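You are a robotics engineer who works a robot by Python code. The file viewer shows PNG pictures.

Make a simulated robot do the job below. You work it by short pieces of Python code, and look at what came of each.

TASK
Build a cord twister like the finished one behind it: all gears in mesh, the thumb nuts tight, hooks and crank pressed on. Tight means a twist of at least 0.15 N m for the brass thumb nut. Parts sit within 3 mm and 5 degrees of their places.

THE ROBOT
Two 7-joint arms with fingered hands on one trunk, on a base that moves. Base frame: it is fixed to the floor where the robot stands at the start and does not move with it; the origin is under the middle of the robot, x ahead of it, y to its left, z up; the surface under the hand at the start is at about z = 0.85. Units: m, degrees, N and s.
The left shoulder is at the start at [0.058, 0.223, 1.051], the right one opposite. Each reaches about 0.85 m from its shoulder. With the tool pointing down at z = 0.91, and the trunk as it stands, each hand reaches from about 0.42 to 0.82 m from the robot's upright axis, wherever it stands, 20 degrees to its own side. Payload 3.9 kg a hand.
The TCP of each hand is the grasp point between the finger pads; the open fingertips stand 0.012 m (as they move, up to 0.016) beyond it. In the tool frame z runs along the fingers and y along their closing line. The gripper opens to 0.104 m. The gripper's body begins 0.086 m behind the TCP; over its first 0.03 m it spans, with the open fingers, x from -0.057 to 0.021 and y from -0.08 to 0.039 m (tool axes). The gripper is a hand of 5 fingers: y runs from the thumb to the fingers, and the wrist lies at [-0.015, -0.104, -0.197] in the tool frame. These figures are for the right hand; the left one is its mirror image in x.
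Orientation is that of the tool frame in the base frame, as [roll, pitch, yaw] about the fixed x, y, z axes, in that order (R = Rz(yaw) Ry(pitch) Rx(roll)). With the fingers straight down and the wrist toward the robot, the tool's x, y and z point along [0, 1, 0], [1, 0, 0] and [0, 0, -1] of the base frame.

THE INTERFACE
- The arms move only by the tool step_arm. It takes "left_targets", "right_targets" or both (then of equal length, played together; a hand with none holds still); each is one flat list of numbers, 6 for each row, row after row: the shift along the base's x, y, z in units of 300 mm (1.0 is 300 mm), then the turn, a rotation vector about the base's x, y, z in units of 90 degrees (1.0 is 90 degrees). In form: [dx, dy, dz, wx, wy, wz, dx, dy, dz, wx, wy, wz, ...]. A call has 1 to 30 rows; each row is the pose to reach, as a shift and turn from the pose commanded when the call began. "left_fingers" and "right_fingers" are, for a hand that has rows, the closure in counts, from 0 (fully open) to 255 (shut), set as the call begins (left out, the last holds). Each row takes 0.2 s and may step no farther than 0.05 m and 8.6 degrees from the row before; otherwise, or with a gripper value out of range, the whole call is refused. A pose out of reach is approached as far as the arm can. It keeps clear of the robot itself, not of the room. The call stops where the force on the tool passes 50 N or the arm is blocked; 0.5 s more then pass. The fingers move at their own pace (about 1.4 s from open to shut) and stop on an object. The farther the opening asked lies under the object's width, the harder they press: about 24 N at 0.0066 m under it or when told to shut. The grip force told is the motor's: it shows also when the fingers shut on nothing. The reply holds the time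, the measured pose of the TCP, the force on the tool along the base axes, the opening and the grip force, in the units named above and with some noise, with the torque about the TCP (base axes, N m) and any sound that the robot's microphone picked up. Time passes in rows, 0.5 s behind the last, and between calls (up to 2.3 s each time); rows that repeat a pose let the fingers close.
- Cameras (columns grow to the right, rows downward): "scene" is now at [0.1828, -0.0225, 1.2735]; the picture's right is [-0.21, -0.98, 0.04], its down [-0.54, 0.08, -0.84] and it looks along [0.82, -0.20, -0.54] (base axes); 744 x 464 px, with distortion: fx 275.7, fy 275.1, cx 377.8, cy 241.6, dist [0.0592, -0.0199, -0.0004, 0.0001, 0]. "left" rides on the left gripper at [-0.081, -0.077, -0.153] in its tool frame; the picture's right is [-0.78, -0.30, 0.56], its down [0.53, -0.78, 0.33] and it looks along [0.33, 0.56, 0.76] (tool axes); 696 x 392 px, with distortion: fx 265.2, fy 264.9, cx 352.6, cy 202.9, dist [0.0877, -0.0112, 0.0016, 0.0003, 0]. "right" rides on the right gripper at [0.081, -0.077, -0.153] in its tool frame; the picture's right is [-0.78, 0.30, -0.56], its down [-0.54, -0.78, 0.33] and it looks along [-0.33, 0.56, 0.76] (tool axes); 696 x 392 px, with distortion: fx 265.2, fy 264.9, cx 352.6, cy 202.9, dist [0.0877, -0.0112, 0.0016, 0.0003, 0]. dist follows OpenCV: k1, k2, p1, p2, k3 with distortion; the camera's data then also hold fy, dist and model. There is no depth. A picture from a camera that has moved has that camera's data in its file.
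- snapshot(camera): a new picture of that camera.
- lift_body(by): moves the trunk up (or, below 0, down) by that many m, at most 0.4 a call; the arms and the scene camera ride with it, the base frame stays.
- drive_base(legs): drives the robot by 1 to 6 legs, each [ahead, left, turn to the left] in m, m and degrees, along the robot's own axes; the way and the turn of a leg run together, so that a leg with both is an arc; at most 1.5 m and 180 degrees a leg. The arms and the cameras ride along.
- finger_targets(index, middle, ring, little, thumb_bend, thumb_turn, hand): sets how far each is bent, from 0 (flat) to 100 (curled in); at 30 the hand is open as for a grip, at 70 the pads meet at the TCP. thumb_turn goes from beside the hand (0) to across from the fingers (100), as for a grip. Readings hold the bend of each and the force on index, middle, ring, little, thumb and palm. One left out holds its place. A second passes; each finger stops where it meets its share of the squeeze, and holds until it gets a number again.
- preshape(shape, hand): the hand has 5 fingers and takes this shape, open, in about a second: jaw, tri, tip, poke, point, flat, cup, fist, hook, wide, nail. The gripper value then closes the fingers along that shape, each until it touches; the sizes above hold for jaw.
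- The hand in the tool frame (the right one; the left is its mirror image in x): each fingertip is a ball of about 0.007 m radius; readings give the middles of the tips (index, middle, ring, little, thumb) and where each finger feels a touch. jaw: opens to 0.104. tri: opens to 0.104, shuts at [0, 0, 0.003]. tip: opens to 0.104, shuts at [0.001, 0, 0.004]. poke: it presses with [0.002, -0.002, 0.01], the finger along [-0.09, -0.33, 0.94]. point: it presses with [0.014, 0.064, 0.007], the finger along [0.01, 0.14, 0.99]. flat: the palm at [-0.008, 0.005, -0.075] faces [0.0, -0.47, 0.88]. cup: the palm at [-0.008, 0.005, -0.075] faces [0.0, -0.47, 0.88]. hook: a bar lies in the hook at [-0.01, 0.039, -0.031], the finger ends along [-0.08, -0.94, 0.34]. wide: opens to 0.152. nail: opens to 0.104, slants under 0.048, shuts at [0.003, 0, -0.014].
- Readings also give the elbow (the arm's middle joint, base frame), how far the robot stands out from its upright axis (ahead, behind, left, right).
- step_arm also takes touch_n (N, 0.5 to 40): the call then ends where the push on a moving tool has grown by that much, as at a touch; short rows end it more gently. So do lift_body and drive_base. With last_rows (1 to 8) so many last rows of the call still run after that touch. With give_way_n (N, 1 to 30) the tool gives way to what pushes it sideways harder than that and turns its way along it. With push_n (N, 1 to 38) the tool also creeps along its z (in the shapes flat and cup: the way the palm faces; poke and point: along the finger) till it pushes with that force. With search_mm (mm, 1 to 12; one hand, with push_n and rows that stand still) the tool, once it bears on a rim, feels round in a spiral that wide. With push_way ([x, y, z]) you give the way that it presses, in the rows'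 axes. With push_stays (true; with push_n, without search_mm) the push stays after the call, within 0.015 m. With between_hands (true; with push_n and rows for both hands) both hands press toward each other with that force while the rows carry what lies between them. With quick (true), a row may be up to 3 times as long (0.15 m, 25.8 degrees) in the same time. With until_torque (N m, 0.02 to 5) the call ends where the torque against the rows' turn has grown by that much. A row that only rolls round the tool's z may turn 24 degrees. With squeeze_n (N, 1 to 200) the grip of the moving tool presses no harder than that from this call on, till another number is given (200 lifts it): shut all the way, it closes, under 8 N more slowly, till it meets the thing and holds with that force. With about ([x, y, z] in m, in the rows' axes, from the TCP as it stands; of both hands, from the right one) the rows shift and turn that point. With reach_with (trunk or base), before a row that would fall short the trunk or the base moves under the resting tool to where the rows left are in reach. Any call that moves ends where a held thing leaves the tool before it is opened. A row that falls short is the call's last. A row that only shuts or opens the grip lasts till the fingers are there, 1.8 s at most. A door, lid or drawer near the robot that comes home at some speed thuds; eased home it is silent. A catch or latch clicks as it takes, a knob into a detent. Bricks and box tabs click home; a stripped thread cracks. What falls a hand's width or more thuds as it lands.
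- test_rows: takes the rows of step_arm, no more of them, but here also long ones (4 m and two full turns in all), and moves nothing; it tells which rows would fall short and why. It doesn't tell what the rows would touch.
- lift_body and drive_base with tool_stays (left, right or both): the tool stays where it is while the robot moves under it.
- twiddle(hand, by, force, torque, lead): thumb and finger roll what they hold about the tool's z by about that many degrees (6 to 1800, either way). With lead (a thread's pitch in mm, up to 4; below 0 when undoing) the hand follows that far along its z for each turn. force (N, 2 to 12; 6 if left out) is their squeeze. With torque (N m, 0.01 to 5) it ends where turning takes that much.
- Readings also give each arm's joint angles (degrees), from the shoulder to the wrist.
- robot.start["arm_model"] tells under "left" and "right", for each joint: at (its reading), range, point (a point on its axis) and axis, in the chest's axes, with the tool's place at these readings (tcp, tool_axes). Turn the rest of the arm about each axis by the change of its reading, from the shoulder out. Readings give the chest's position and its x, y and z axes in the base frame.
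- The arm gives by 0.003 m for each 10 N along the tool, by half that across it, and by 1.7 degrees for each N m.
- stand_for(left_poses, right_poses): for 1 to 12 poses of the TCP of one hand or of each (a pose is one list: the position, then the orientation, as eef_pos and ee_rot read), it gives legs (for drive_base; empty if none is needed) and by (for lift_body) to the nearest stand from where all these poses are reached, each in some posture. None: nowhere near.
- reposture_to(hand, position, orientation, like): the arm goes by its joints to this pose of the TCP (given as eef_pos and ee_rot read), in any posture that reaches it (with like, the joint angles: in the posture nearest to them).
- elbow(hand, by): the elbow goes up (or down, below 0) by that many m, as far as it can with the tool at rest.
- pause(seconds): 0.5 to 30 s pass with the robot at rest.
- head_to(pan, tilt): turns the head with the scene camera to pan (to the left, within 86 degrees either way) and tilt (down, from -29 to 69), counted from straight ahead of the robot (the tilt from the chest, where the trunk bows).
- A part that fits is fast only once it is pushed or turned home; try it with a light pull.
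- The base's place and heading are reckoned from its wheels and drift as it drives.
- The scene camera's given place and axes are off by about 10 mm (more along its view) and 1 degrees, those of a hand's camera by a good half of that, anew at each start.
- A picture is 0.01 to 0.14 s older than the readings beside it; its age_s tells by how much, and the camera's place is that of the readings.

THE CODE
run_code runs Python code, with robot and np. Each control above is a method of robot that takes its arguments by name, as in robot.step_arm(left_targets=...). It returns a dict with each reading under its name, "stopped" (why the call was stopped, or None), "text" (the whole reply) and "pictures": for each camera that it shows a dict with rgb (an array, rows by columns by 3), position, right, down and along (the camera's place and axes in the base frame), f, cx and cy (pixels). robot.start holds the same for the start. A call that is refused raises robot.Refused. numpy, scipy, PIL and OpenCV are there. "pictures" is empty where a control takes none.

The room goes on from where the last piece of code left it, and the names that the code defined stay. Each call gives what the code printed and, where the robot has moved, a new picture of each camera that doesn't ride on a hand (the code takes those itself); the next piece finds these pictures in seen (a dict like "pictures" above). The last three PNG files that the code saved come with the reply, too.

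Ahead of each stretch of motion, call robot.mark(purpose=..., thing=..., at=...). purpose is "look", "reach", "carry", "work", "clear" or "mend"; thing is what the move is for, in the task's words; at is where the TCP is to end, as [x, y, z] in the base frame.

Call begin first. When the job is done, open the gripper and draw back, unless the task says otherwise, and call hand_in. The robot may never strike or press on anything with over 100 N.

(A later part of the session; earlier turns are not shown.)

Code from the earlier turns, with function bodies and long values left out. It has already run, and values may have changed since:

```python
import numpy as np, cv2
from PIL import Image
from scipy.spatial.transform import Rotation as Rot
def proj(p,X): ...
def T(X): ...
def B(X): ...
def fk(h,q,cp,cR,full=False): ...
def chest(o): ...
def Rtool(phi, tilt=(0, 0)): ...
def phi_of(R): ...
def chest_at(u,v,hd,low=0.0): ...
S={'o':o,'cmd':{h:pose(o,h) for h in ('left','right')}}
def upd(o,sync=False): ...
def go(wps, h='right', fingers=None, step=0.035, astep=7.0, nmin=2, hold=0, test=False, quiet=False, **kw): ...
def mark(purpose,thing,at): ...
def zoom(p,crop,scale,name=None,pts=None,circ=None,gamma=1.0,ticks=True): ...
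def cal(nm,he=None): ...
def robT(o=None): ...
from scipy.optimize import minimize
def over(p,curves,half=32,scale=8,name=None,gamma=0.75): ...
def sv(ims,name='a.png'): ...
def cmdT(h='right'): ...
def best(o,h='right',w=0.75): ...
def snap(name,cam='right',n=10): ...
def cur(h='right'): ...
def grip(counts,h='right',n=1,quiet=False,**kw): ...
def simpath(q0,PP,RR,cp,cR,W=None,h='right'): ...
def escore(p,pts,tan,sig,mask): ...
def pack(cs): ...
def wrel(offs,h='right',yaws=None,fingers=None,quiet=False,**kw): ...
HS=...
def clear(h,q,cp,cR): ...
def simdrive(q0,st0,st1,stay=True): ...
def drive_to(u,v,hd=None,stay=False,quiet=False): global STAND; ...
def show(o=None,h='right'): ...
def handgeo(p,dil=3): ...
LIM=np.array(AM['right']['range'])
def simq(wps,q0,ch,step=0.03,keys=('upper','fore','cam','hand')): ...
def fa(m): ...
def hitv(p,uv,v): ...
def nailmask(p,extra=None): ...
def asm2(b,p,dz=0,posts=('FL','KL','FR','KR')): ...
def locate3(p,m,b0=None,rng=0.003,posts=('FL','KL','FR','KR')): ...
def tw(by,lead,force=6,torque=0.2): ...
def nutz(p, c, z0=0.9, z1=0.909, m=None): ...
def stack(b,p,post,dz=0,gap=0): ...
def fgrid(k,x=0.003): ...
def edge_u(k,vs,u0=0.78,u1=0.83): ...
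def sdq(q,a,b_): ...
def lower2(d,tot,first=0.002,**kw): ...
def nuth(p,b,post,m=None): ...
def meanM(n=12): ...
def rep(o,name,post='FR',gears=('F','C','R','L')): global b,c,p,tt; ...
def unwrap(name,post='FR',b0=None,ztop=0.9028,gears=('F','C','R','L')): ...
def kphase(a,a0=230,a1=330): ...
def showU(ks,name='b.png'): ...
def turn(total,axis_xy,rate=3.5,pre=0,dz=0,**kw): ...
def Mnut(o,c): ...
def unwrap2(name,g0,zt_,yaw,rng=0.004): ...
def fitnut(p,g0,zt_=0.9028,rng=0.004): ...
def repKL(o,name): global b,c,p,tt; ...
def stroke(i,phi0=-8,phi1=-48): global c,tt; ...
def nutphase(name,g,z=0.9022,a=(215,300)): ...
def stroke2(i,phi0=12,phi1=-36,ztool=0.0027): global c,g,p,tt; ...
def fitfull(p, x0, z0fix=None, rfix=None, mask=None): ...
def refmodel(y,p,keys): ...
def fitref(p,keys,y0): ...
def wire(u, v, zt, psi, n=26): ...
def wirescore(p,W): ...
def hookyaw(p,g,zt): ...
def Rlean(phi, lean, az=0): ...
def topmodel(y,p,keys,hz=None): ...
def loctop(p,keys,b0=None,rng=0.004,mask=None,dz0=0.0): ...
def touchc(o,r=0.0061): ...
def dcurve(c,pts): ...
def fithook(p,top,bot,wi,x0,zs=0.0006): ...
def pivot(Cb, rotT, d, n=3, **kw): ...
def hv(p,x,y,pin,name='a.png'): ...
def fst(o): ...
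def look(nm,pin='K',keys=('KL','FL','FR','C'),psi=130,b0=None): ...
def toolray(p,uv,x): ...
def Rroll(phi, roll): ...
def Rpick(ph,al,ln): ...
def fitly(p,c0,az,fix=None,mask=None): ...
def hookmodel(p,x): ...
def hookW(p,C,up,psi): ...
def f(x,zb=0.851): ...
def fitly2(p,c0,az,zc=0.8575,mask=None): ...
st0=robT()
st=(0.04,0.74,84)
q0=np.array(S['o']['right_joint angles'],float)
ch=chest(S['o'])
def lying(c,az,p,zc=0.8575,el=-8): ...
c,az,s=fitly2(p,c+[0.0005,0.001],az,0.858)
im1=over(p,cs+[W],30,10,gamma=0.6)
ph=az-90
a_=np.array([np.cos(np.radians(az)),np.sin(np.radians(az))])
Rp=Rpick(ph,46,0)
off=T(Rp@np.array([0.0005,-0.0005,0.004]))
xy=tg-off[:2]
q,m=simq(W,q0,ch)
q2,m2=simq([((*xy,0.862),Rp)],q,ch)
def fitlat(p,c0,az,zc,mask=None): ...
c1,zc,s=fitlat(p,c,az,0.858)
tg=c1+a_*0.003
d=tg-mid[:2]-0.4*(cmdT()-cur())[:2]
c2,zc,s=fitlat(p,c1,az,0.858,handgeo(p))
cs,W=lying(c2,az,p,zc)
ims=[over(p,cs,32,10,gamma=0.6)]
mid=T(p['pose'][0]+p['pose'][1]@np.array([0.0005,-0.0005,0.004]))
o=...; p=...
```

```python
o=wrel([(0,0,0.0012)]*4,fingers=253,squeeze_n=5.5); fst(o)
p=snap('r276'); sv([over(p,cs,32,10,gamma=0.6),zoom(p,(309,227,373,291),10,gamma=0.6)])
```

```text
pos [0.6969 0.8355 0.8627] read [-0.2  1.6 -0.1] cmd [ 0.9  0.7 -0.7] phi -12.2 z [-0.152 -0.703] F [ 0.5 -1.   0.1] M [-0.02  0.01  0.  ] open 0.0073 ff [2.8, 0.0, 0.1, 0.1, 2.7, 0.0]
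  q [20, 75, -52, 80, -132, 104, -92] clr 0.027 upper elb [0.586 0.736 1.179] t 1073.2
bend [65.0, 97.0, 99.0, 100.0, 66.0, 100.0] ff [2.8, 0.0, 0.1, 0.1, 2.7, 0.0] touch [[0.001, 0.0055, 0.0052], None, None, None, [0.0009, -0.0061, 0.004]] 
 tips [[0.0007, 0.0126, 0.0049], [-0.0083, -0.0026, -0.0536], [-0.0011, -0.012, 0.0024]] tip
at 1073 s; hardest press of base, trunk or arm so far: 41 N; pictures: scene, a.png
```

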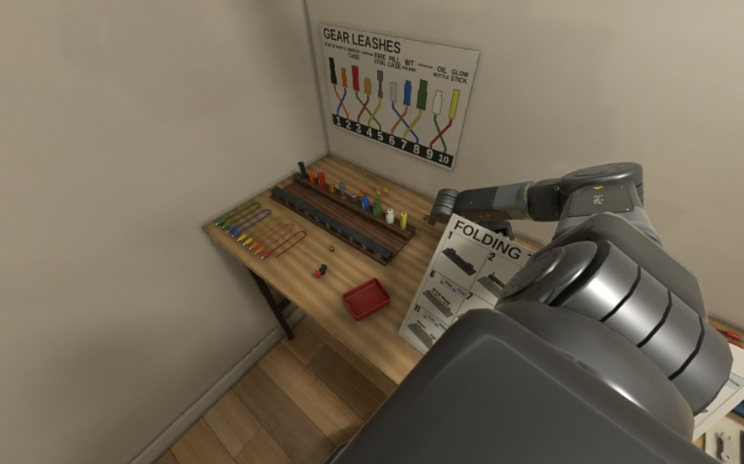

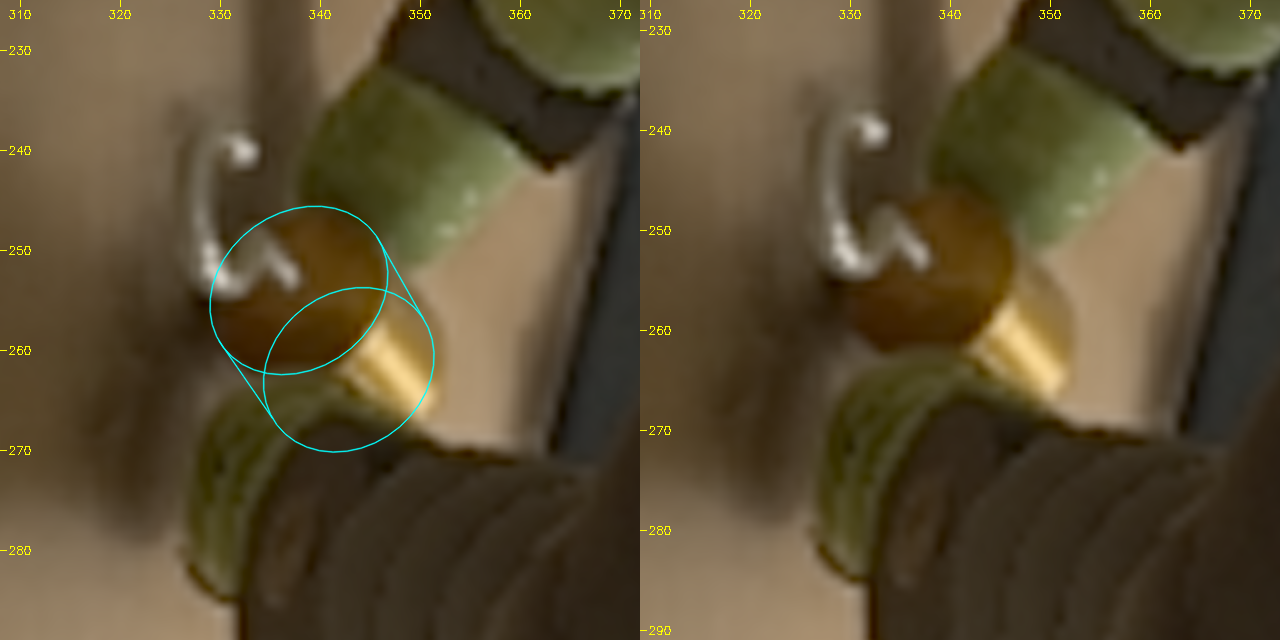

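```python
o=go([(cmdT()+[0,0,0.004],None),(cmdT()+[0,0,0.02],None),((0.705,0.81,0.935),Rroll(-8,15)),((0.71,0.80,0.945),Rroll(-5,0))],step=0.014,astep=5); fst(o)
p=snap('r277'); sv([zoom(p,(302,221,372,291),10,gamma=0.6)])
q0=np.array(S['o']['right_joint angles'],float); st0=robT()
for st in ((0.035,0.51,78),(0.035,0.45,78),(0.035,0.40,78),(0.03,0.45,72),(0.03,0.50,70)):
    r,w,t=sdq(q0,st0,st); qs=simdrive(q0,st0,st,stay=True); ch2=chest_at(*st); print(st,w,t)
    for tg,pe in (((0.72,0.825),-12),((0.72,0.825),0),((0.72,0.825),12)):
        q2,m=simq([((*tg,0.93),Rroll(pe,-25)),((*tg,0.89),Rroll(pe,-45)),((*tg,0.864),Rroll(pe,-45))],qs,ch2); print('   end',tg,pe,np.round(q2).astype(int),fa(m))
```

```text
pos [0.7103 0.8005 0.9442] read [-1.2  0.4  0.5] cmd [-0.3 -0.5  0.8] phi -5.0 z [ 0.001 -0.   ] F [-0.2 -0.1 -1. ] M [-0.03 -0.01  0.03] open 0.0072 ff [2.8, 0.0, 0.1, 0.0, 2.7, 0.1]
  q [20, 119, -80, 117, -142, 44, -45] clr 0.064 fore elb [0.56  0.649 1.403] t 1077.2
bend [65.0, 97.0, 99.0, 100.0, 66.0, 100.0] ff [2.8, 0.0, 0.1, 0.0, 2.7, 0.1] touch [[0.0002, 0.0074, 0.0048], None, None, None, [0.0006, -0.0064, 0.004]] 
 tips [[0.0007, 0.0126, 0.0049], [-0.0083, -0.0026, -0.0536], [-0.0011, -0.012, 0.0024]] tip
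  drive end [  36.   69.  -42.   86. -143.   88.  -85.] tcp [0.706 0.802 0.936] phi -5 elbow [0.569 0.496 1.164] worst (0.013, 'upper') err 0.000 margin j5 21 min|q6| 45
(0.035, 0.51, 78) worst (0.037, 'fing')  tcp [0.701 0.502 0.936] phi -11 
   end (0.72, 0.825) -12 [  30   76  -58   85 -159   47  -31] 0.014u e0.024 j5:5 q6:46 dq20 up14 fo50 ha64 ca110 fi162 wa130
   end (0.72, 0.825) 0 [  12   75  -40   80 -157   29  -45] 0.016u e0.020 j5:6 q6:29 dq9 up16 fo54 ha67 ca111 fi164 wa117
   end (0.72, 0.825) 12 [ -12   67  -10   80 -163   18  -60] 0.017u e0.000 j5:1 q6:17 dq20 up17 fo52 ha68 ca110 fi159 wa114
  drive end [  46.   58.  -44.   73. -150.   89.  -91.] tcp [0.706 0.802 0.936] phi -5 elbow [0.55  0.497 1.14 ] worst (-0.007, 'upper') err 0.000 margin j5 14 min|q6| 46
(0.035, 0.45, 78) worst (-0.005, 'fing')  tcp [0.701 0.442 0.936] phi -11 
   end (0.72, 0.825) -12 [  53   69  -86   78 -163   47  -20] -0.006u e0.009 j5:1 q6:46 dq30 up-6 fo26 ha64 ca110 fi153 wa147
   end (0.72, 0.825) 0 [   6   54   -9   75 -160   35  -73] -0.005u e0.025 j5:3 q6:35 dq21 up-5 fo27 ha67 ca111 fi163 wa129
   end (0.72, 0.825) 12 [  10   64  -28   72 -159   20  -65] -0.004u e0.000 j5:5 q6:19 dq7 up-4 fo28 ha68 ca110 fi159 wa114
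  drive end [  54.   49.  -46.   60. -154.   87.  -95.] tcp [0.706 0.802 0.936] phi -5 elbow [0.527 0.502 1.137] worst (-0.018, 'upper') err 0.000 margin j5 10 min|q6| 46
(0.035, 0.4, 78) worst (-0.006, 'fing')  tcp [0.701 0.392 0.936] phi -11 
   end (0.72, 0.825) -12 [  76   58 -124   69 -163   43    0] -0.017u e0.000 j5:1 q6:43 dq41 up-17 fo3 ha64 ca110 fi146 wa147
   end (0.72, 0.825) 0 [  34   63  -54   66 -160   32  -48] -0.016u e0.024 j5:3 q6:32 dq40 up-16 fo5 ha67 ca111 fi164 wa124
   end (0.72, 0.825) 12 [  22   57  -30   63 -151   22  -80] -0.015u e0.000 j5:10 q6:22 dq6 up-15 fo5 ha68 ca110 fi159 wa114
  drive end [  53.   48.  -46.   65. -155.   88.  -96.] tcp [0.706 0.802 0.936] phi -5 elbow [0.527 0.502 1.131] worst (-0.024, 'upper') err 0.000 margin j5 9 min|q6| 46
(0.03, 0.45, 72) worst (-0.005, 'fing')  tcp [0.691 0.373 0.936] phi -17 
   end (0.72, 0.825) -12 [  77   57 -123   72 -163   43   -4] -0.024u e0.004 j5:1 q6:43 dq59 up-24 fo0 ha64 ca110 fi147 wa147
   end (0.72, 0.825) 0 [  18   55  -26   70 -160   33  -69] -0.022u e0.038 j5:4 q6:33 dq20 up-22 fo1 ha67 ca111 fi164 wa123
   end (0.72, 0.825) 12 [  23   55  -32   66 -147   22  -86] -0.021u e0.000 j5:10 q6:21 dq7 up-21 fo2 ha68 ca110 fi159 wa114
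  drive end [  48.   53.  -45.   75. -152.   89.  -94.] tcp [0.706 0.802 0.936] phi -5 elbow [0.538 0.499 1.131] worst (-0.02, 'upper') err 0.000 margin j5 12 min|q6| 46
(0.03, 0.5, 70) worst (-0.006, 'fing')  tcp [0.688 0.4   0.936] phi -19 
   end (0.72, 0.825) -12 [  48   65  -76   78 -163   45  -30] -0.020u e0.010 j5:0 q6:45 dq29 up-20 fo11 ha64 ca110 fi156 wa142
   end (0.72, 0.825) 0 [   7   35   10   76 -160   39 -105] -0.018u e0.030 j5:4 q6:39 dq20 up-18 fo12 ha67 ca111 fi160 wa134
   end (0.72, 0.825) 12 [  16   60  -31   72 -149   20  -81] -0.017u e0.000 j5:12 q6:19 dq6 up-17 fo13 ha68 ca110 fi159 wa114
at 1077 s; hardest press of base, trunk or arm so far: 41 N; pictures: scene, a.png
```

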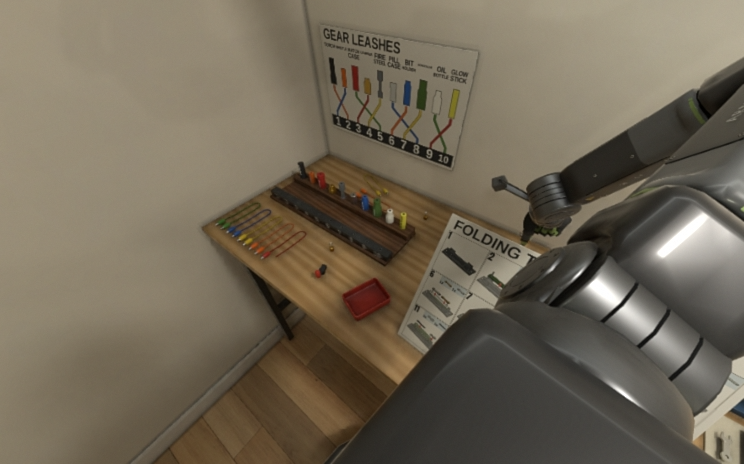

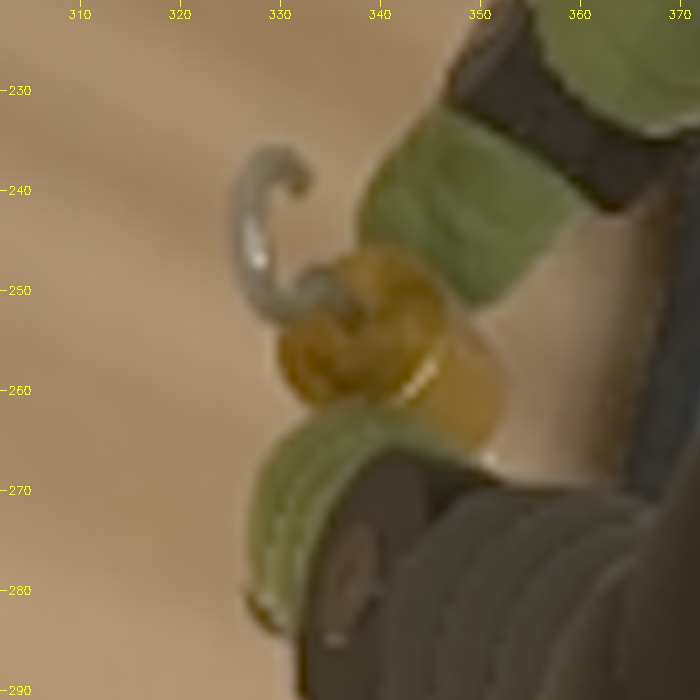

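```python
p=cal('r277')
xx,e=fithook(p,[(330,256),(332.5,250),(337,246),(341.5,245.5),(346,249),(346.8,253.5),(343,260),(337,262),(332.5,260.5)],[(352.6,260),(351.3,265),(351.5,256)],[(337.3,252),(334.3,248.8),(330.5,252),(327.6,248),(326.6,242),(328.3,237.5),(331.5,238)],[0.003,0.0005,0.0025,52,-4,0],zs=0.002); print(xx.round(4),e)
cs,W,C,up=hookmodel(p,xx); print(C,up,np.degrees(np.arccos(up[2]))); sv([zoom(p,(302,221,372,291),10,gamma=0.6,circ=[proj(p,B(c_)) for c_ in cs+[W]])])
a_tool=p['pose'][1].T@B(up); ch=chest(S['o'])
def Rup(phi,a_tool,left=0):
    R=Rtool(phi); w=R@a_tool; ax=np.cross(w,[0,0,1]); ang=np.arcsin(np.linalg.norm(ax))-np.radians(left); return Rot.from_rotvec(ax/np.linalg.norm(ax)*ang).as_matrix()@R
def jpath(qa,qb,ch,n=25):
    out=[]; cc={}
    for a in np.linspace(0,1,n):
        q=qa*(1-a)+qb*a; c_,el=clear('right',q,*ch); cc={k:min(v,cc.get(k,9)) for k,v in c_.items()}; out.append(T(fk('right',q,*ch)[0]))
    out=np.array(out); return cc,out.min(0).round(3),out.max(0).round(3)
for tg in ((0.66,0.90),(0.66,0.95),(0.65,0.86)):
  for pe in (35,45,55):
    R=Rup(pe,a_tool,4); qt=simpath(np.array([30,100,-95,85,-135,-35,-80.]),[B((*tg,0.905))]*4,[R]*4,*ch)[-1]; err=np.linalg.norm(fk('right',qt,*ch)[0]-B((*tg,0.905)))
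    q2,m=simq([((*tg,0.863),R)],qt,ch); print(tg,pe,np.round(qt).astype(int),'%.3f'%err,jpath(q0,qt,ch),'\n      down',np.round(q2).astype(int),fa(m))
```

```text
[ 0.0027  0.0019  0.0053 56.2647 -4.0802 12.8797] 0.6975138403711436
[0.71237186 0.80305298 0.93886285] [0.03228131 0.83131514 0.55486309] 56.2987145322767
(0.66, 0.9) 35 [  34  102 -112   89 -105  -48  -98] 0.000 ({'upper': 0.115, 'fore': 0.064, 'hand': 0.071, 'cam': 0.113, 'fing': 0.089, 'wall': 0.087}, array([0.64 , 0.8  , 0.873]), array([0.711, 0.9  , 0.944])) 
      down [  33   94 -116   83 -100  -53 -100] 0.091u e0.000 j3:30 q6:49 dq2 up91 fo94 ha133 ca136 fi108 wa87
(0.66, 0.9) 45 [  31   99 -108   81 -118  -53  -89] 0.000 ({'upper': 0.109, 'fore': 0.064, 'hand': 0.071, 'cam': 0.113, 'fing': 0.109, 'wall': 0.054}, array([0.658, 0.8  , 0.873]), array([0.711, 0.9  , 0.944])) 
      down [  30   92 -112   74 -113  -57  -91] 0.084u e0.000 j3:35 q6:54 dq2 up84 fo102 ha143 ca153 fi113 wa54
(0.66, 0.9) 55 [  28   96 -104   72 -130  -59  -82] 0.000 ({'upper': 0.1, 'fore': 0.064, 'hand': 0.071, 'cam': 0.113, 'fing': 0.125, 'wall': 0.022}, array([0.66 , 0.8  , 0.874]), array([0.711, 0.9  , 0.944])) 
      down [  26   89 -107   65 -125  -62  -84] 0.073u e0.000 j5:35 q6:60 dq2 up73 fo104 ha152 ca171 fi116 wa22
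(0.66, 0.95) 35 [  36  100 -106   89 -104  -40  -97] 0.000 ({'upper': 0.109, 'fore': 0.064, 'hand': 0.071, 'cam': 0.113, 'fing': 0.097, 'wall': 0.087}, array([0.644, 0.8  , 0.876]), array([0.711, 0.95 , 0.944])) 
      down [  35   93 -109   83 -100  -45  -99] 0.087u e0.000 j3:37 q6:41 dq2 up87 fo92 ha133 ca134 fi97 wa87
(0.66, 0.95) 45 [  32   97 -101   81 -122  -45  -85] 0.000 ({'upper': 0.103, 'fore': 0.064, 'hand': 0.071, 'cam': 0.113, 'fing': 0.095, 'wall': 0.054}, array([0.66 , 0.8  , 0.877]), array([0.711, 0.95 , 0.944])) 
      down [  31   90 -105   74 -117  -49  -88] 0.079u e0.000 j3:42 q6:46 dq2 up79 fo100 ha146 ca151 fi94 wa54
(0.66, 0.95) 55 [  29   94  -97   72 -136  -52  -76] 0.000 ({'upper': 0.093, 'fore': 0.064, 'hand': 0.071, 'cam': 0.113, 'fing': 0.093, 'wall': 0.022}, array([0.66, 0.8 , 0.88]), array([0.711, 0.95 , 0.944])) 
      down [  27   87 -100   64 -132  -55  -79] 0.068u e0.000 j5:29 q6:53 dq2 up68 fo101 ha142 ca169 fi91 wa22
(0.65, 0.86) 35 [  33  103 -118   91 -103  -55 -100] 0.000 ({'upper': 0.119, 'fore': 0.064, 'hand': 0.071, 'cam': 0.113, 'fing': 0.079, 'wall': 0.097}, array([0.628, 0.8  , 0.87 ]), array([0.711, 0.86 , 0.944])) 
      down [  33   95 -123   84  -98  -60 -102] 0.091f e0.000 j3:24 q6:56 dq2 up93 fo91 ha132 ca129 fi96 wa97
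(0.65, 0.86) 45 [  30  101 -114   83 -115  -59  -93] 0.000 ({'upper': 0.113, 'fore': 0.064, 'hand': 0.071, 'cam': 0.113, 'fing': 0.096, 'wall': 0.064}, array([0.646, 0.8  , 0.869]), array([0.711, 0.86 , 0.944])) 
      down [  29   93 -119   76 -110  -63  -95] 0.087u e0.000 j3:28 q6:60 dq2 up87 fo101 ha140 ca146 fi98 wa64
(0.65, 0.86) 55 [  27   98 -110   75 -126  -64  -87] 0.000 ({'upper': 0.105, 'fore': 0.064, 'hand': 0.071, 'cam': 0.113, 'fing': 0.11, 'wall': 0.032}, array([0.65 , 0.8  , 0.869]), array([0.711, 0.86 , 0.944])) 
      down [  26   90 -114   68 -121  -67  -90] 0.078u e0.000 j3:32 q6:65 dq2 up78 fo105 ha148 ca163 fi101 wa32
at 1077 s; hardest press of base, trunk or arm so far: 41 N; pictures: a.png
```

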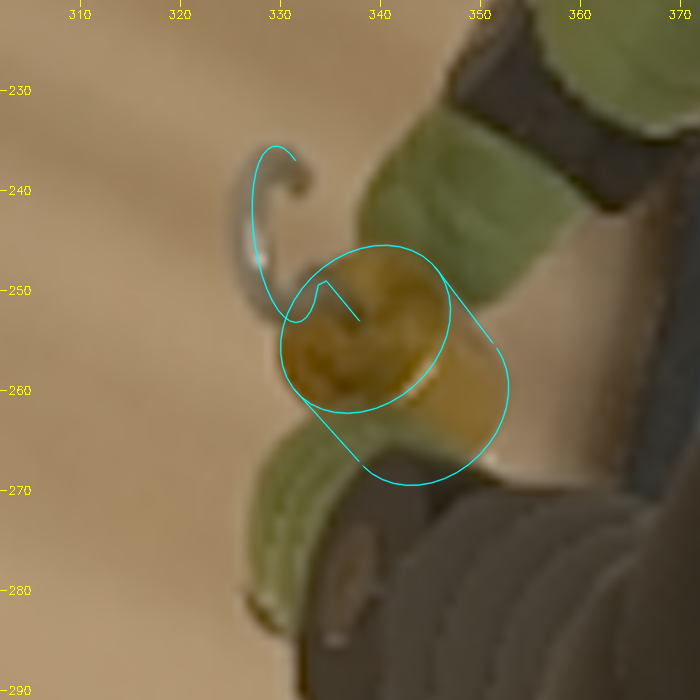

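```python
import inspect
show(); fst(S['o'])
p=snap('r278'); Image.fromarray(p['rgb']).resize((1392,784),Image.BICUBIC).save('a.png'); zoom(p,(318,220,388,285),12,'b.png',gamma=0.5)
```

```text
pos [0.7103 0.8005 0.9442] read [-1.2  0.4  0.5] cmd [-0.3 -0.5  0.8] phi -5.0 z [ 0.001 -0.   ] F [-0.2 -0.1 -1. ] M [-0.03 -0.01  0.03] open 0.0072 ff [2.8, 0.0, 0.1, 0.0, 2.7, 0.1]
  q [20, 119, -80, 117, -142, 44, -45] clr 0.064 fore elb [0.56  0.649 1.403] t 1077.2
bend [65.0, 97.0, 99.0, 100.0, 66.0, 100.0] ff [2.8, 0.0, 0.1, 0.0, 2.7, 0.1] touch [[0.0002, 0.0074, 0.0048], None, None, None, [0.0006, -0.0064, 0.004]] 
 tips [[0.0007, 0.0126, 0.0049], [-0.0083, -0.0026, -0.0536], [-0.0011, -0.012, 0.0024]] tip
at 1077 s; hardest press of base, trunk or arm so far: 41 N; pictures: a.png, b.png
```

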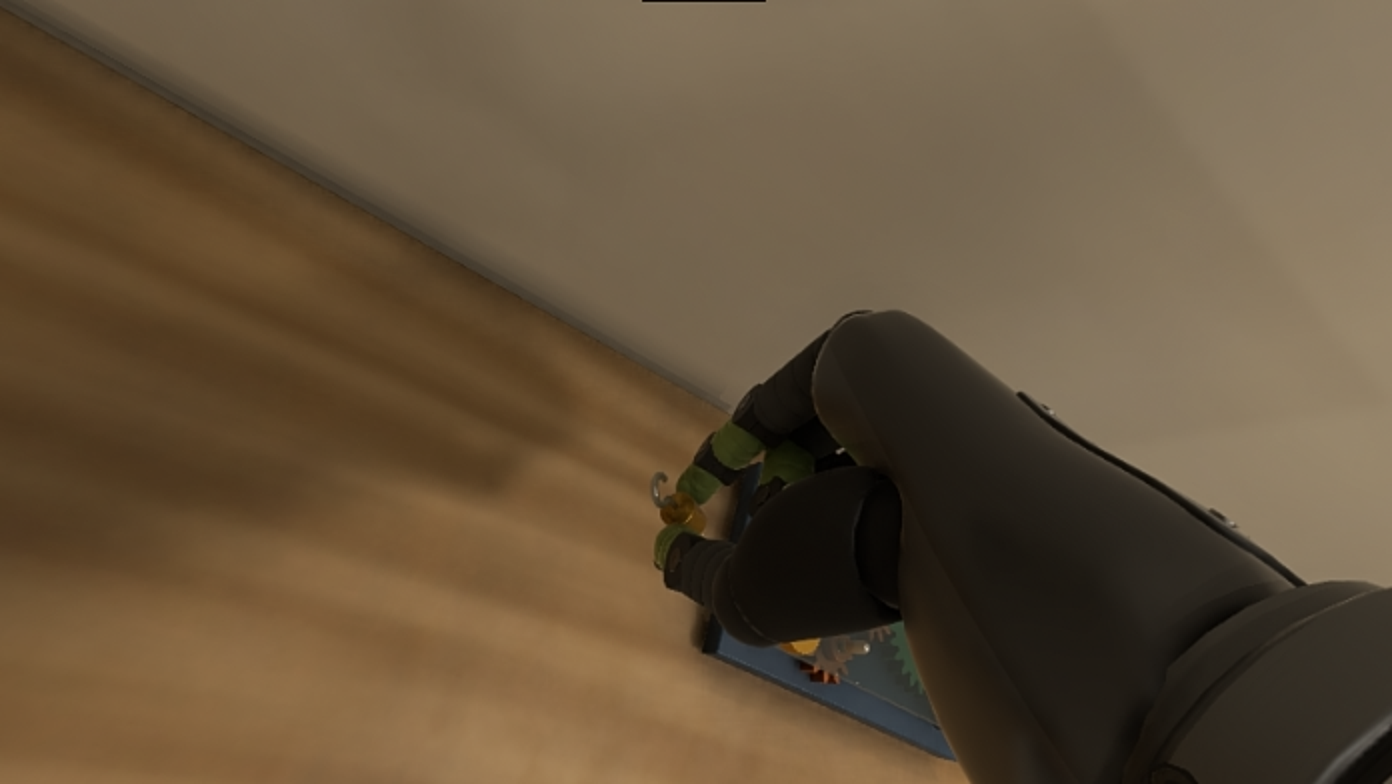

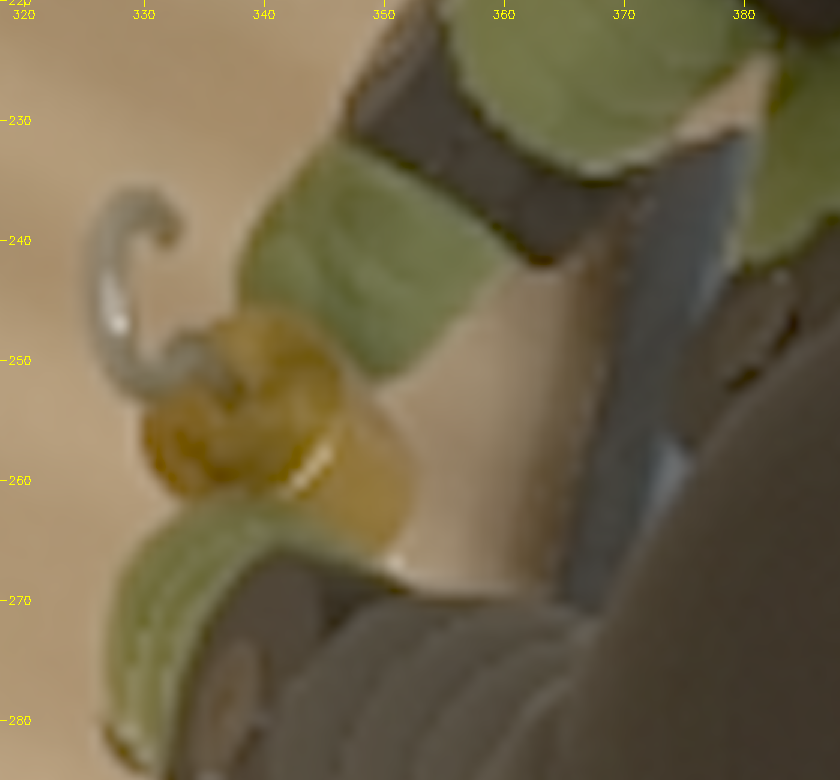

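```python
o=S['o']; q0=np.array(o['right_joint angles']); ch=chest(o); print(LIM.tolist())
def ikto(posT,R,qs,ch):
    q=simpath(qs,[B(posT)]*6,[R]*6,*ch)[-1]; P,Rr=fk('right',q,*ch); return q,np.linalg.norm(P-B(posT))
ql=np.array([34,102,-112,89,-105,-48,-98.])
for uv in [(0.66,0.85),(0.66,0.88),(0.66,0.92),(0.70,0.88),(0.70,0.92)]:
  for phi in (25,35,45):
    R=Rup(phi,a_tool,4); q,e=ikto((*uv,0.935),R,ql,ch); cc,mn,mx=jpath(q0,q,ch); q2,m=simq([((*uv,0.862),R)],q,ch)
    print(uv,phi,q.round(0),'e%.3f'%e,'jp',min(cc.values()),min(cc,key=cc.get),mn,mx,'|',fa(m))
  for phi in (-10,5,20):
    q2,m=simq([((*uv,0.93),phi),((*uv,0.8625),phi)],q0,ch); print('    regrip',phi,q2.round(0),fa(m))
```

```text
[[-66.0, 170.0], [-23.0, 147.0], [-147.0, 147.0], [2.0, 144.0], [-164.0, 164.0], [-115.0, 115.0], [-172.0, 172.0]]
(0.66, 0.85) 25 [  34.  110. -117.  100.  -94.  -51. -104.] e0.000 jp 0.064 fore [0.619 0.798 0.887] [0.711 0.851 0.944] | 0.081f e0.000 j3:20 q6:52 dq5 up96 fo81 ha131 ca113 fi104 wa121
(0.66, 0.85) 35 [  32.  108. -115.   92. -108.  -54.  -96.] e0.000 jp 0.064 fore [0.64  0.8   0.886] [0.711 0.85  0.944] | 0.091u e0.000 j3:22 q6:55 dq5 up91 fo95 ha144 ca130 fi106 wa87
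(0.66, 0.85) 45 [  30.  106. -113.   84. -120.  -59.  -89.] e0.000 jp 0.054 wall [0.657 0.8   0.886] [0.711 0.85  0.944] | 0.083u e0.000 j3:25 q6:60 dq5 up83 fo103 ha152 ca149 fi108 wa54
    regrip -10 [  18.  101.  -73.  115. -145.   62.  -35.] 0.008f e0.000 j5:19 q6:48 dq7 up118 fo8 ha15 ca64 fi92 wa159
    regrip 5 [  19.  103.  -79.  116. -157.   53.  -39.] 0.012f e0.000 j5:7 q6:46 dq4 up126 fo12 ha19 ca53 fi91 wa162
    regrip 20 [  76.  111. -126.  116. -163.   48.  -67.] 0.023f e0.000 j5:1 q6:40 dq28 up100 fo23 ha30 ca38 fi94 wa166
(0.66, 0.88) 25 [  36.  110. -113.  101.  -93.  -46. -106.] e0.000 jp 0.064 fore [0.62 0.8  0.89] [0.711 0.88  0.944] | 0.080f e0.000 j3:24 q6:47 dq5 up96 fo80 ha125 ca111 fi101 wa121
(0.66, 0.88) 35 [  33.  108. -111.   93. -108.  -49.  -95.] e0.000 jp 0.064 fore [0.642 0.8   0.889] [0.711 0.88  0.944] | 0.091u e0.000 j3:27 q6:50 dq5 up91 fo94 ha135 ca129 fi106 wa87
(0.66, 0.88) 45 [  31.  105. -109.   85. -121.  -54.  -87.] e0.000 jp 0.054 wall [0.659 0.8   0.889] [0.711 0.88  0.944] | 0.084u e0.000 j3:30 q6:55 dq4 up84 fo103 ha145 ca147 fi109 wa54
    regrip -10 [  17.   97.  -67.  112. -142.   65.  -40.] 0.007f e0.000 j5:22 q6:49 dq8 up107 fo7 ha14 ca63 fi98 wa156
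    regrip 5 [  17.  100.  -72.  114. -152.   56.  -44.] 0.011f e0.000 j5:11 q6:47 dq5 up117 fo11 ha18 ca55 fi95 wa159
    regrip 20 [  36.  103.  -93.  114. -163.   47.  -53.] 0.021f e0.000 j5:1 q6:43 dq16 up119 fo21 ha28 ca38 fi95 wa163
(0.66, 0.92) 25 [  39.  108. -109.  101.  -89.  -39. -109.] e0.000 jp 0.064 fore [0.62  0.8   0.892] [0.711 0.92  0.944] | 0.079f e0.000 j3:29 q6:40 dq4 up93 fo79 ha118 ca109 fi108 wa121
(0.66, 0.92) 35 [  35.  106. -106.   94. -108.  -42.  -95.] e0.000 jp 0.064 fore [0.644 0.8   0.892] [0.711 0.92  0.944] | 0.089u e0.000 j3:32 q6:43 dq4 up89 fo93 ha131 ca127 fi112 wa87
(0.66, 0.92) 45 [  33.  104. -103.   85. -123.  -47.  -84.] e0.000 jp 0.054 wall [0.66  0.8   0.893] [0.711 0.92  0.944] | 0.082u e0.000 j3:36 q6:48 dq4 up82 fo101 ha142 ca145 fi117 wa54
    regrip -10 [  16.   92.  -60.  108. -139.   71.  -46.] 0.005f e0.000 j5:24 q6:48 dq7 up89 fo5 ha12 ca61 fi116 wa155
    regrip 5 [  16.   96.  -64.  111. -147.   60.  -51.] 0.009f e0.000 j5:16 q6:47 dq6 up102 fo9 ha16 ca59 fi110 wa156
    regrip 20 [  16.   99.  -69.  111. -157.   49.  -55.] 0.019f e0.000 j5:7 q6:46 dq4 up113 fo19 ha26 ca49 fi108 wa158
(0.7, 0.88) 25 [  35.  108. -112.   92.  -98.  -46.  -96.] e0.000 jp 0.064 fore [0.656 0.8   0.889] [0.711 0.88  0.944] | 0.090u e0.000 j3:26 q6:47 dq5 up90 fo96 ha162 ca150 fi140 wa81
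(0.7, 0.88) 35 [  33.  105. -110.   83. -112.  -51.  -86.] e0.000 jp 0.047 wall [0.678 0.8   0.888] [0.711 0.88  0.944] | 0.082u e0.000 j3:27 q6:52 dq5 up82 fo104 ha173 ca168 fi145 wa47
(0.7, 0.88) 45 [  31.  102. -108.   74. -124.  -58.  -79.] e0.000 jp 0.014 wall [0.698 0.8   0.888] [0.711 0.88  0.944] | 0.070u e0.000 j3:30 q6:59 dq5 up70 fo104 ha183 ca187 fi149 wa14
    regrip -10 [  16.   98.  -66.  105. -139.   59.  -45.] 0.047f e0.000 j5:25 q6:47 dq6 up109 fo47 ha54 ca101 fi134 wa154
    regrip 5 [  17.  101.  -72.  107. -149.   49.  -49.] 0.051f e0.000 j5:14 q6:45 dq5 up119 fo51 ha58 ca94 fi132 wa159
    regrip 20 [  20.  103.  -79.  107. -161.   38.  -51.] 0.058f e0.000 j5:2 q6:36 dq4 up125 fo58 ha65 ca75 fi133 wa156
(0.7, 0.92) 25 [  37.  106. -107.   92.  -97.  -39.  -98.] e0.000 jp 0.064 fore [0.658 0.8   0.891] [0.711 0.92  0.944] | 0.088u e0.000 j3:31 q6:40 dq4 up88 fo95 ha156 ca148 fi144 wa81
(0.7, 0.92) 35 [  34.  104. -105.   84. -114.  -44.  -85.] e0.000 jp 0.047 wall [0.682 0.8   0.892] [0.711 0.92  0.944] | 0.081u e0.000 j3:34 q6:45 dq4 up81 fo103 ha170 ca166 fi141 wa47
(0.7, 0.92) 45 [  32.  100. -103.   74. -128.  -52.  -76.] e0.000 jp 0.014 wall [0.7   0.8   0.893] [0.711 0.92  0.944] | 0.069u e0.000 j3:37 q6:52 dq4 up69 fo103 ha181 ca185 fi138 wa14
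    regrip -10 [  15.   92.  -59.  101. -137.   65.  -51.] 0.045f e0.000 j5:26 q6:47 dq8 up91 fo45 ha52 ca83 fi123 wa154
    regrip 5 [  15.   96.  -63.  103. -144.   54.  -56.] 0.049f e0.000 j5:19 q6:46 dq6 up104 fo49 ha56 ca97 fi132 wa156
    regrip 20 [  16.   99.  -69.  104. -153.   42.  -59.] 0.057f e0.000 j5:10 q6:41 dq5 up114 fo57 ha64 ca85 fi141 wa156
at 1077 s; hardest press of base, trunk or arm so far: 41 N; pictures: none, as the robot has not moved
```

```python
p=cal('r278'); print(S['o']['right_fingertips']); print([(np.round(s[0],3).tolist(),s[1]) for s in HS])
top=np.array([[329.8,256.2],[339.7,245.7],[346.5,252.1],[333,261.3],[343.5,259.3],[344,247.2]]); bot=np.array([[352.4,260],[351.3,264.6],[351.6,257.]]); wi=np.array([[337,251.5],[330.5,252.1],[327.6,246.7],[327,241.7],[329.25,237.1],[331.6,239.0]])
res=[]
for psi in range(-180,180,45):
    x,e=fithook(p,top,bot,wi,[0.002,0.0005,0.003,55,0,psi],zs=0.001); res.append((e,x))
for e,x in sorted(res,key=lambda r:r[0])[:3]: print(round(e,2),x.round(4))
x=sorted(res,key=lambda r:r[0])[0][1]; cs,W,C,up=hookmodel(p,x); print(up,np.degrees(np.arccos(up[2])))
sv([zoom(p,(318,225,368,275),14,gamma=0.5),zoom(p,(318,225,368,275),14,gamma=0.5,circ=[proj(p,B(c)) for c in cs+[W]])])
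```

```text
[[0.0007, 0.0126, 0.0049], [-0.0083, -0.0026, -0.0536], [-0.0251, -0.0051, -0.061], [-0.0359, -0.0076, -0.0674], [-0.0011, -0.012, 0.0024]]
[([0.0, 0.02, 0.003], 0.009), ([0.0, -0.02, 0.003], 0.009), ([0.0, 0.03, -0.03], 0.012), ([0.0, -0.033, -0.02], 0.012), ([0.0, -0.035, -0.05], 0.02), ([-0.01, 0.022, -0.05], 0.016), ([-0.04, 0.018, -0.055], 0.018), ([0.005, 0.022, -0.08], 0.02), ([-0.04, 0.015, -0.085], 0.02)]
0.5 [  0.0038   0.0008   0.0036  56.165   -3.4768 199.437 ]
0.82 [  0.0036   0.0009   0.0038  55.0447  -3.0629 194.0788]
0.86 [   0.0036    0.0009    0.0038   55.1643   -2.7495 -166.1831]
[0.03796433 0.83002562 0.55643166] 56.19061963530596
at 1077 s; hardest press of base, trunk or arm so far: 41 N; pictures: a.png
```

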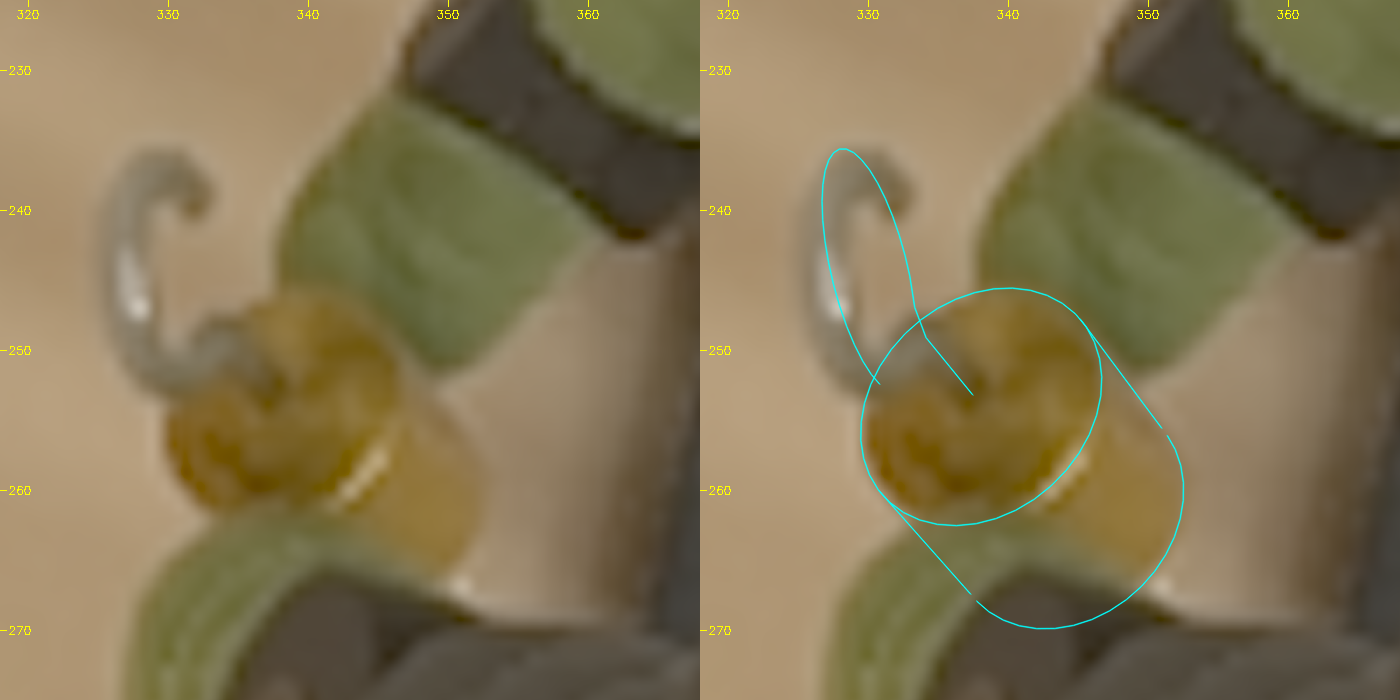

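```python
a_tool=np.array([np.tan(np.radians(55.5)),np.tan(np.radians(-3)),-1]); a_tool/=np.linalg.norm(a_tool)
R=Rup(25,a_tool,6); tgt=(0.70,0.92,0.93); q,e=ikto(tgt,R,ql,ch); print(q.round(0),e,jpath(q0,q,ch))
mark('mend','hook',(0.70,0.92,0.863))
o=upd(robot.reposture_to(hand='right',position=B(tgt).tolist(),orientation=Rot.from_matrix(R).as_euler('xyz',degrees=True).tolist(),like=q.tolist()))
S['cmd']['right']=best(o,'right',0.5); show(); fst(o)
p=snap('r279'); Image.fromarray(p['rgb']).resize((1392,784),Image.BICUBIC).save('b.png')
cs,W,C,up=hookmodel(p,x); print(up); sv([zoom(p,(318,225,368,275),14,gamma=0.5),zoom(p,(318,225,368,275),14,gamma=0.5,circ=[proj(p,B(c)) for c in cs])])
```

```text
[  38.  107. -107.   93.  -95.  -36. -102.] 3.188872858294072e-16 ({'upper': 0.127, 'fore': 0.064, 'hand': 0.071, 'cam': 0.113, 'fing': 0.108, 'wall': 0.085}, array([0.656, 0.8  , 0.891]), array([0.711, 0.92 , 0.944]))
Traceback (most recent call last):
  File "code376", line 4, in <module>
    o=upd(robot.reposture_to(hand='right',position=B(tgt).tolist(),orientation=Rot.from_matrix(R).as_euler('xyz',degrees=True).tolist(),like=q.tolist()))
          ~~~~~~~~~~~~~~~~~~^^^^^^^^^^^^^^^^^^^^^^^^^^^^^^^^^^^^^^^^^^^^^^^^^^^^^^^^^^^^^^^^^^^^^^^^^^^^^^^^^^^^^^^^^^^^^^^^^^^^^^^^^^^^^^^^^^^^^^^^^^^^
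Refused: it found no way there; nothing moved
at 1077 s; hardest press of base, trunk or arm so far: 41 N; pictures: scene
```

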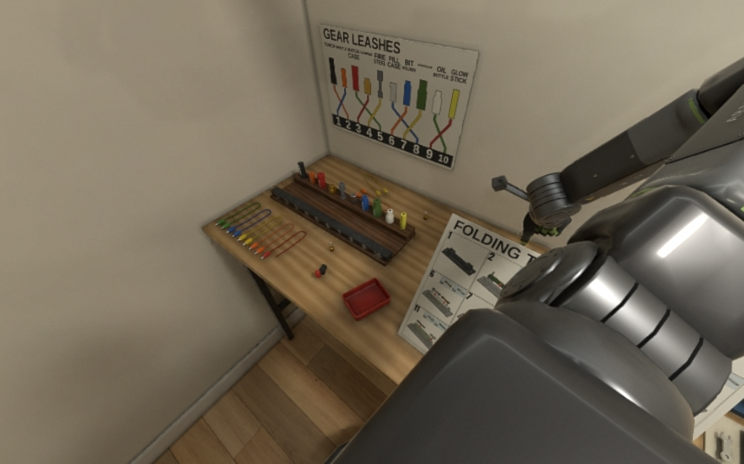

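```python
o=S['o']; q0=np.array(o['right_joint angles']); ch=chest(o)
for name,wps in {'direct':[((0.70,0.92,0.90),Rup(25,a_tool,6))],
   'yawfirst':[((0.71,0.86,0.94),Rroll(25,-15)),((0.70,0.92,0.90),Rup(25,a_tool,6))],
   'yaw35':[((0.70,0.86,0.94),Rroll(35,-15)),((0.70,0.92,0.90),Rup(25,a_tool,6))],
   'lean':[((0.70,0.85,0.93),Rot.from_rotvec(B(np.array([0,-1.,0]))*np.radians(25)).as_matrix()@Rroll(10,-10)),((0.70,0.92,0.90),Rup(25,a_tool,6))]}.items():
    q2,m=simq(wps,q0,ch); print(name,q2.round(0),fa(m)); t=go(wps,test=True)
# joint-line
for a in np.linspace(0,1,11):
    qq=q0*(1-a)+q*a; P,Rr=fk('right',qq,*ch); print(qq.round(0),T(P).round(3),T(Rr[:,2]).round(2),round(phi_of(Rr)))
```

```text
direct [ 104.  122. -141.   89. -163.  -13.  -60.] 0.045u e0.000 j5:1 q6:0 dq15 up45 fo51 ha73 ca111 fi145 wa85
10 every row is in reach
right fingertips at the last pose, as now bent (base frame): [[1.139, 0.266, 0.896], [1.113, 0.221, 0.927], [1.106, 0.205, 0.92], [1.102, 0.194, 0.915], [1.115, 0.269, 0.897]]
yawfirst [ 104.  122. -141.   89. -162.  -13.  -61.] 0.046u e0.000 j5:1 q6:0 dq9 up46 fo52 ha73 ca98 fi145 wa85
12 every row is in reach
right fingertips at the last pose, as now bent (base frame): [[1.139, 0.266, 0.896], [1.113, 0.221, 0.927], [1.106, 0.205, 0.92], [1.102, 0.194, 0.915], [1.115, 0.269, 0.897]]
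yaw35 [ 103.  121. -141.   89. -157.  -13.  -65.] 0.049u e0.000 j5:1 q6:0 dq9 up49 fo54 ha72 ca88 fi145 wa85
13 every row is in reach
right fingertips at the last pose, as now bent (base frame): [[1.139, 0.266, 0.896], [1.113, 0.221, 0.927], [1.106, 0.205, 0.92], [1.102, 0.194, 0.915], [1.115, 0.269, 0.897]]
lean [  46.  108.  -96.   90. -164.  -11.  -34.] 0.013f e0.054 j5:-1 q6:2 dq10 up126 fo13 ha20 ca59 fi132 wa55
14 right hand would fall short: row 3, 4, 5, 6, 7, 8, 9 (row 3: joint 5 at its end (1 is at the shoulder); short by 0.006 m and 3.0 degrees; another posture of the arm reaches the last pose; with reach_with the robot looks for a place from which the rows are in reach)
right fingertips at the last pose, as now bent (base frame): [[1.139, 0.266, 0.896], [1.113, 0.221, 0.927], [1.106, 0.205, 0.92], [1.102, 0.194, 0.915], [1.115, 0.269, 0.897]]
[  20.  119.  -80.  117. -142.   44.  -45.] [0.711 0.8   0.944] [ 0. -0. -1.] -5
[  22.  118.  -82.  115. -137.   36.  -51.] [0.695 0.804 0.924] [-0.12  0.03 -0.99] -3
[  23.  117.  -85.  112. -132.   28.  -56.] [0.68  0.812 0.909] [-0.23  0.08 -0.97] 0
[  25.  116.  -88.  110. -128.   20.  -62.] [0.668 0.824 0.899] [-0.32  0.14 -0.94] 4
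[  27.  114.  -90.  108. -123.   12.  -68.] [0.66  0.838 0.893] [-0.38  0.21 -0.9 ] 8
[  29.  113.  -93.  105. -118.    4.  -74.] [0.656 0.853 0.891] [-0.43  0.29 -0.86] 13
[  31.  112.  -96.  103. -113.   -4.  -79.] [0.656 0.869 0.893] [-0.45  0.36 -0.82] 17
[  32.  110.  -99.  100. -109.  -12.  -85.] [0.661 0.884 0.898] [-0.45  0.44 -0.77] 21
[  34.  109. -101.   98. -104.  -20.  -91.] [0.671 0.898 0.906] [-0.44  0.52 -0.73] 24
[  36.  108. -104.   96.  -99.  -28.  -96.] [0.684 0.911 0.917] [-0.4   0.6  -0.69] 25
[  38.  107. -107.   93.  -95.  -36. -102.] [0.7  0.92 0.93] [-0.35  0.68 -0.65] 26
at 1077 s; hardest press of base, trunk or arm so far: 41 N; pictures: scene
```

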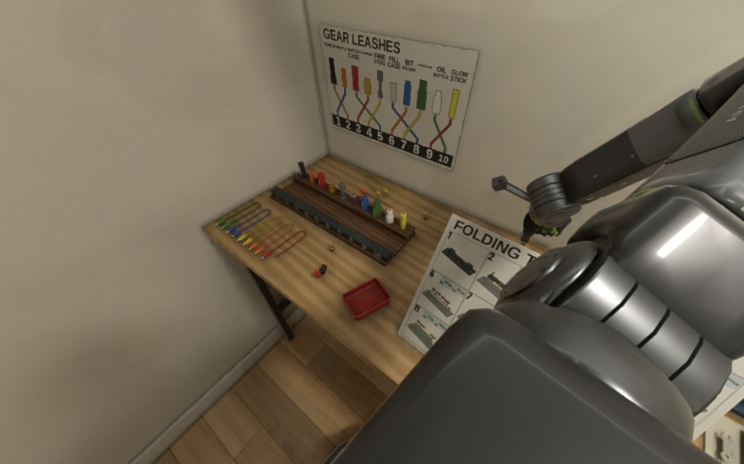

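```python
def jline(qa,qb,ch,zs,n=10,uv=None):
    W=[]
    for i,a in enumerate(np.linspace(0,1,n+1)[1:]):
        P,Rr=fk('right',qa*(1-a)+qb*a,*ch); u_,_,v_=np.linalg.svd(Rr); t=T(P); t[2]=np.interp(a,np.linspace(0,1,len(zs)),zs)
        if uv is not None: t[:2]=np.array(uv[0])*(1-a)+np.array(uv[1])*a
        W.append((t,u_@v_))
    return W
for uv in (None,((0.71,0.80),(0.70,0.92))):
  for phi in (25,35):
    R=Rup(phi,a_tool,6); q,e=ikto((0.70,0.92,0.90),R,ql,ch)
    W=jline(q0,q,ch,[0.944,0.925,0.89],10,uv)
    PP=np.array([B(w[0]) for w in W]); RR=np.array([w[1] for w in W]); Q=simpath(q0,PP,RR,*ch); print(uv,phi); print(Q.round(0)[[1,3,4,5,6,7,9]]); q2,m=simq(W,q0,ch); print(fa(m)); t=go(W,test=True)
```

```text
None 25
[[  15.  122.  -79.  114. -126.   24.  -58.]
 [   7.  121.  -78.  110. -116.    3.  -67.]
 [   8.  119.  -81.  108. -116.   -5.  -67.]
 [  17.  116.  -87.  105. -117.   -9.  -71.]
 [  27.  112.  -95.  102. -114.  -14.  -78.]
 [  37.  109. -104.   98. -107.  -20.  -87.]
 [  46.  100. -118.   88.  -93.  -39. -104.]]
0.068f e0.000 j5:24 q6:1 dq7 up105 fo68 ha75 ca114 fi114 wa85
12 every row is in reach
right fingertips at the last pose, as now bent (base frame): [[1.139, 0.266, 0.886], [1.113, 0.221, 0.917], [1.106, 0.205, 0.91], [1.102, 0.194, 0.905], [1.115, 0.269, 0.887]]
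None 35
[[  16.  121.  -80.  113. -130.   23.  -56.]
 [  10.  120.  -80.  107. -122.    3.  -64.]
 [  10.  118.  -81.  104. -123.   -5.  -64.]
 [  16.  114.  -86.  100. -124.  -12.  -67.]
 [  23.  111.  -92.   96. -123.  -18.  -72.]
 [  30.  107.  -99.   91. -119.  -25.  -78.]
 [  37.   98. -111.   80. -109.  -45.  -91.]]
0.070f e0.000 j5:24 q6:1 dq7 up102 fo70 ha77 ca116 fi138 wa52
12 every row is in reach
right fingertips at the last pose, as now bent (base frame): [[1.138, 0.268, 0.886], [1.121, 0.219, 0.917], [1.116, 0.202, 0.91], [1.114, 0.191, 0.905], [1.114, 0.267, 0.887]]
((0.71, 0.8), (0.7, 0.92)) 25
[[  10.  120.  -74.  107. -114.   21.  -68.]
 [  23.  116.  -83.   99.  -67.   15. -122.]
 [  41.  114.  -94.   95.  -56.   18. -138.]
 [  57.  114. -106.   93.  -47.   18. -152.]
 [  74.  115. -118.   91.  -41.   17. -165.]
 [  93.  119. -130.   90.  -43.   18. -171.]
 [ 134.  143. -133.   88.  -79.   32. -171.]]
-0.057u e0.000 j7:1 q6:10 dq24 up-57 fo-47 ha80 ca119 fi144 wa57
12 every row is in reach
right fingertips at the last pose, as now bent (base frame): [[1.139, 0.266, 0.886], [1.113, 0.221, 0.917], [1.106, 0.205, 0.91], [1.102, 0.194, 0.905], [1.115, 0.269, 0.887]]
((0.71, 0.8), (0.7, 0.92)) 35
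[[  14.  120.  -77.  109. -124.   22.  -61.]
 [ -13.  121.  -69.  101. -104.   -9.  -72.]
 [ -16.  119.  -69.   97. -108.  -19.  -69.]
 [ -14.  115.  -70.   94. -109.  -25.  -71.]
 [ -10.  111.  -72.   90. -108.  -30.  -75.]
 [  -7.  106.  -75.   87. -106.  -36.  -81.]
 [  -3.   97.  -78.   80. -101.  -50.  -93.]]
0.072f e0.000 j5:24 q6:6 dq14 up105 fo72 ha79 ca118 fi141 wa52
12 every row is in reach
right fingertips at the last pose, as now bent (base frame): [[1.138, 0.268, 0.886], [1.121, 0.219, 0.917], [1.116, 0.202, 0.91], [1.114, 0.191, 0.905], [1.114, 0.267, 0.887]]
at 1077 s; hardest press of base, trunk or arm so far: 41 N; pictures: scene
```

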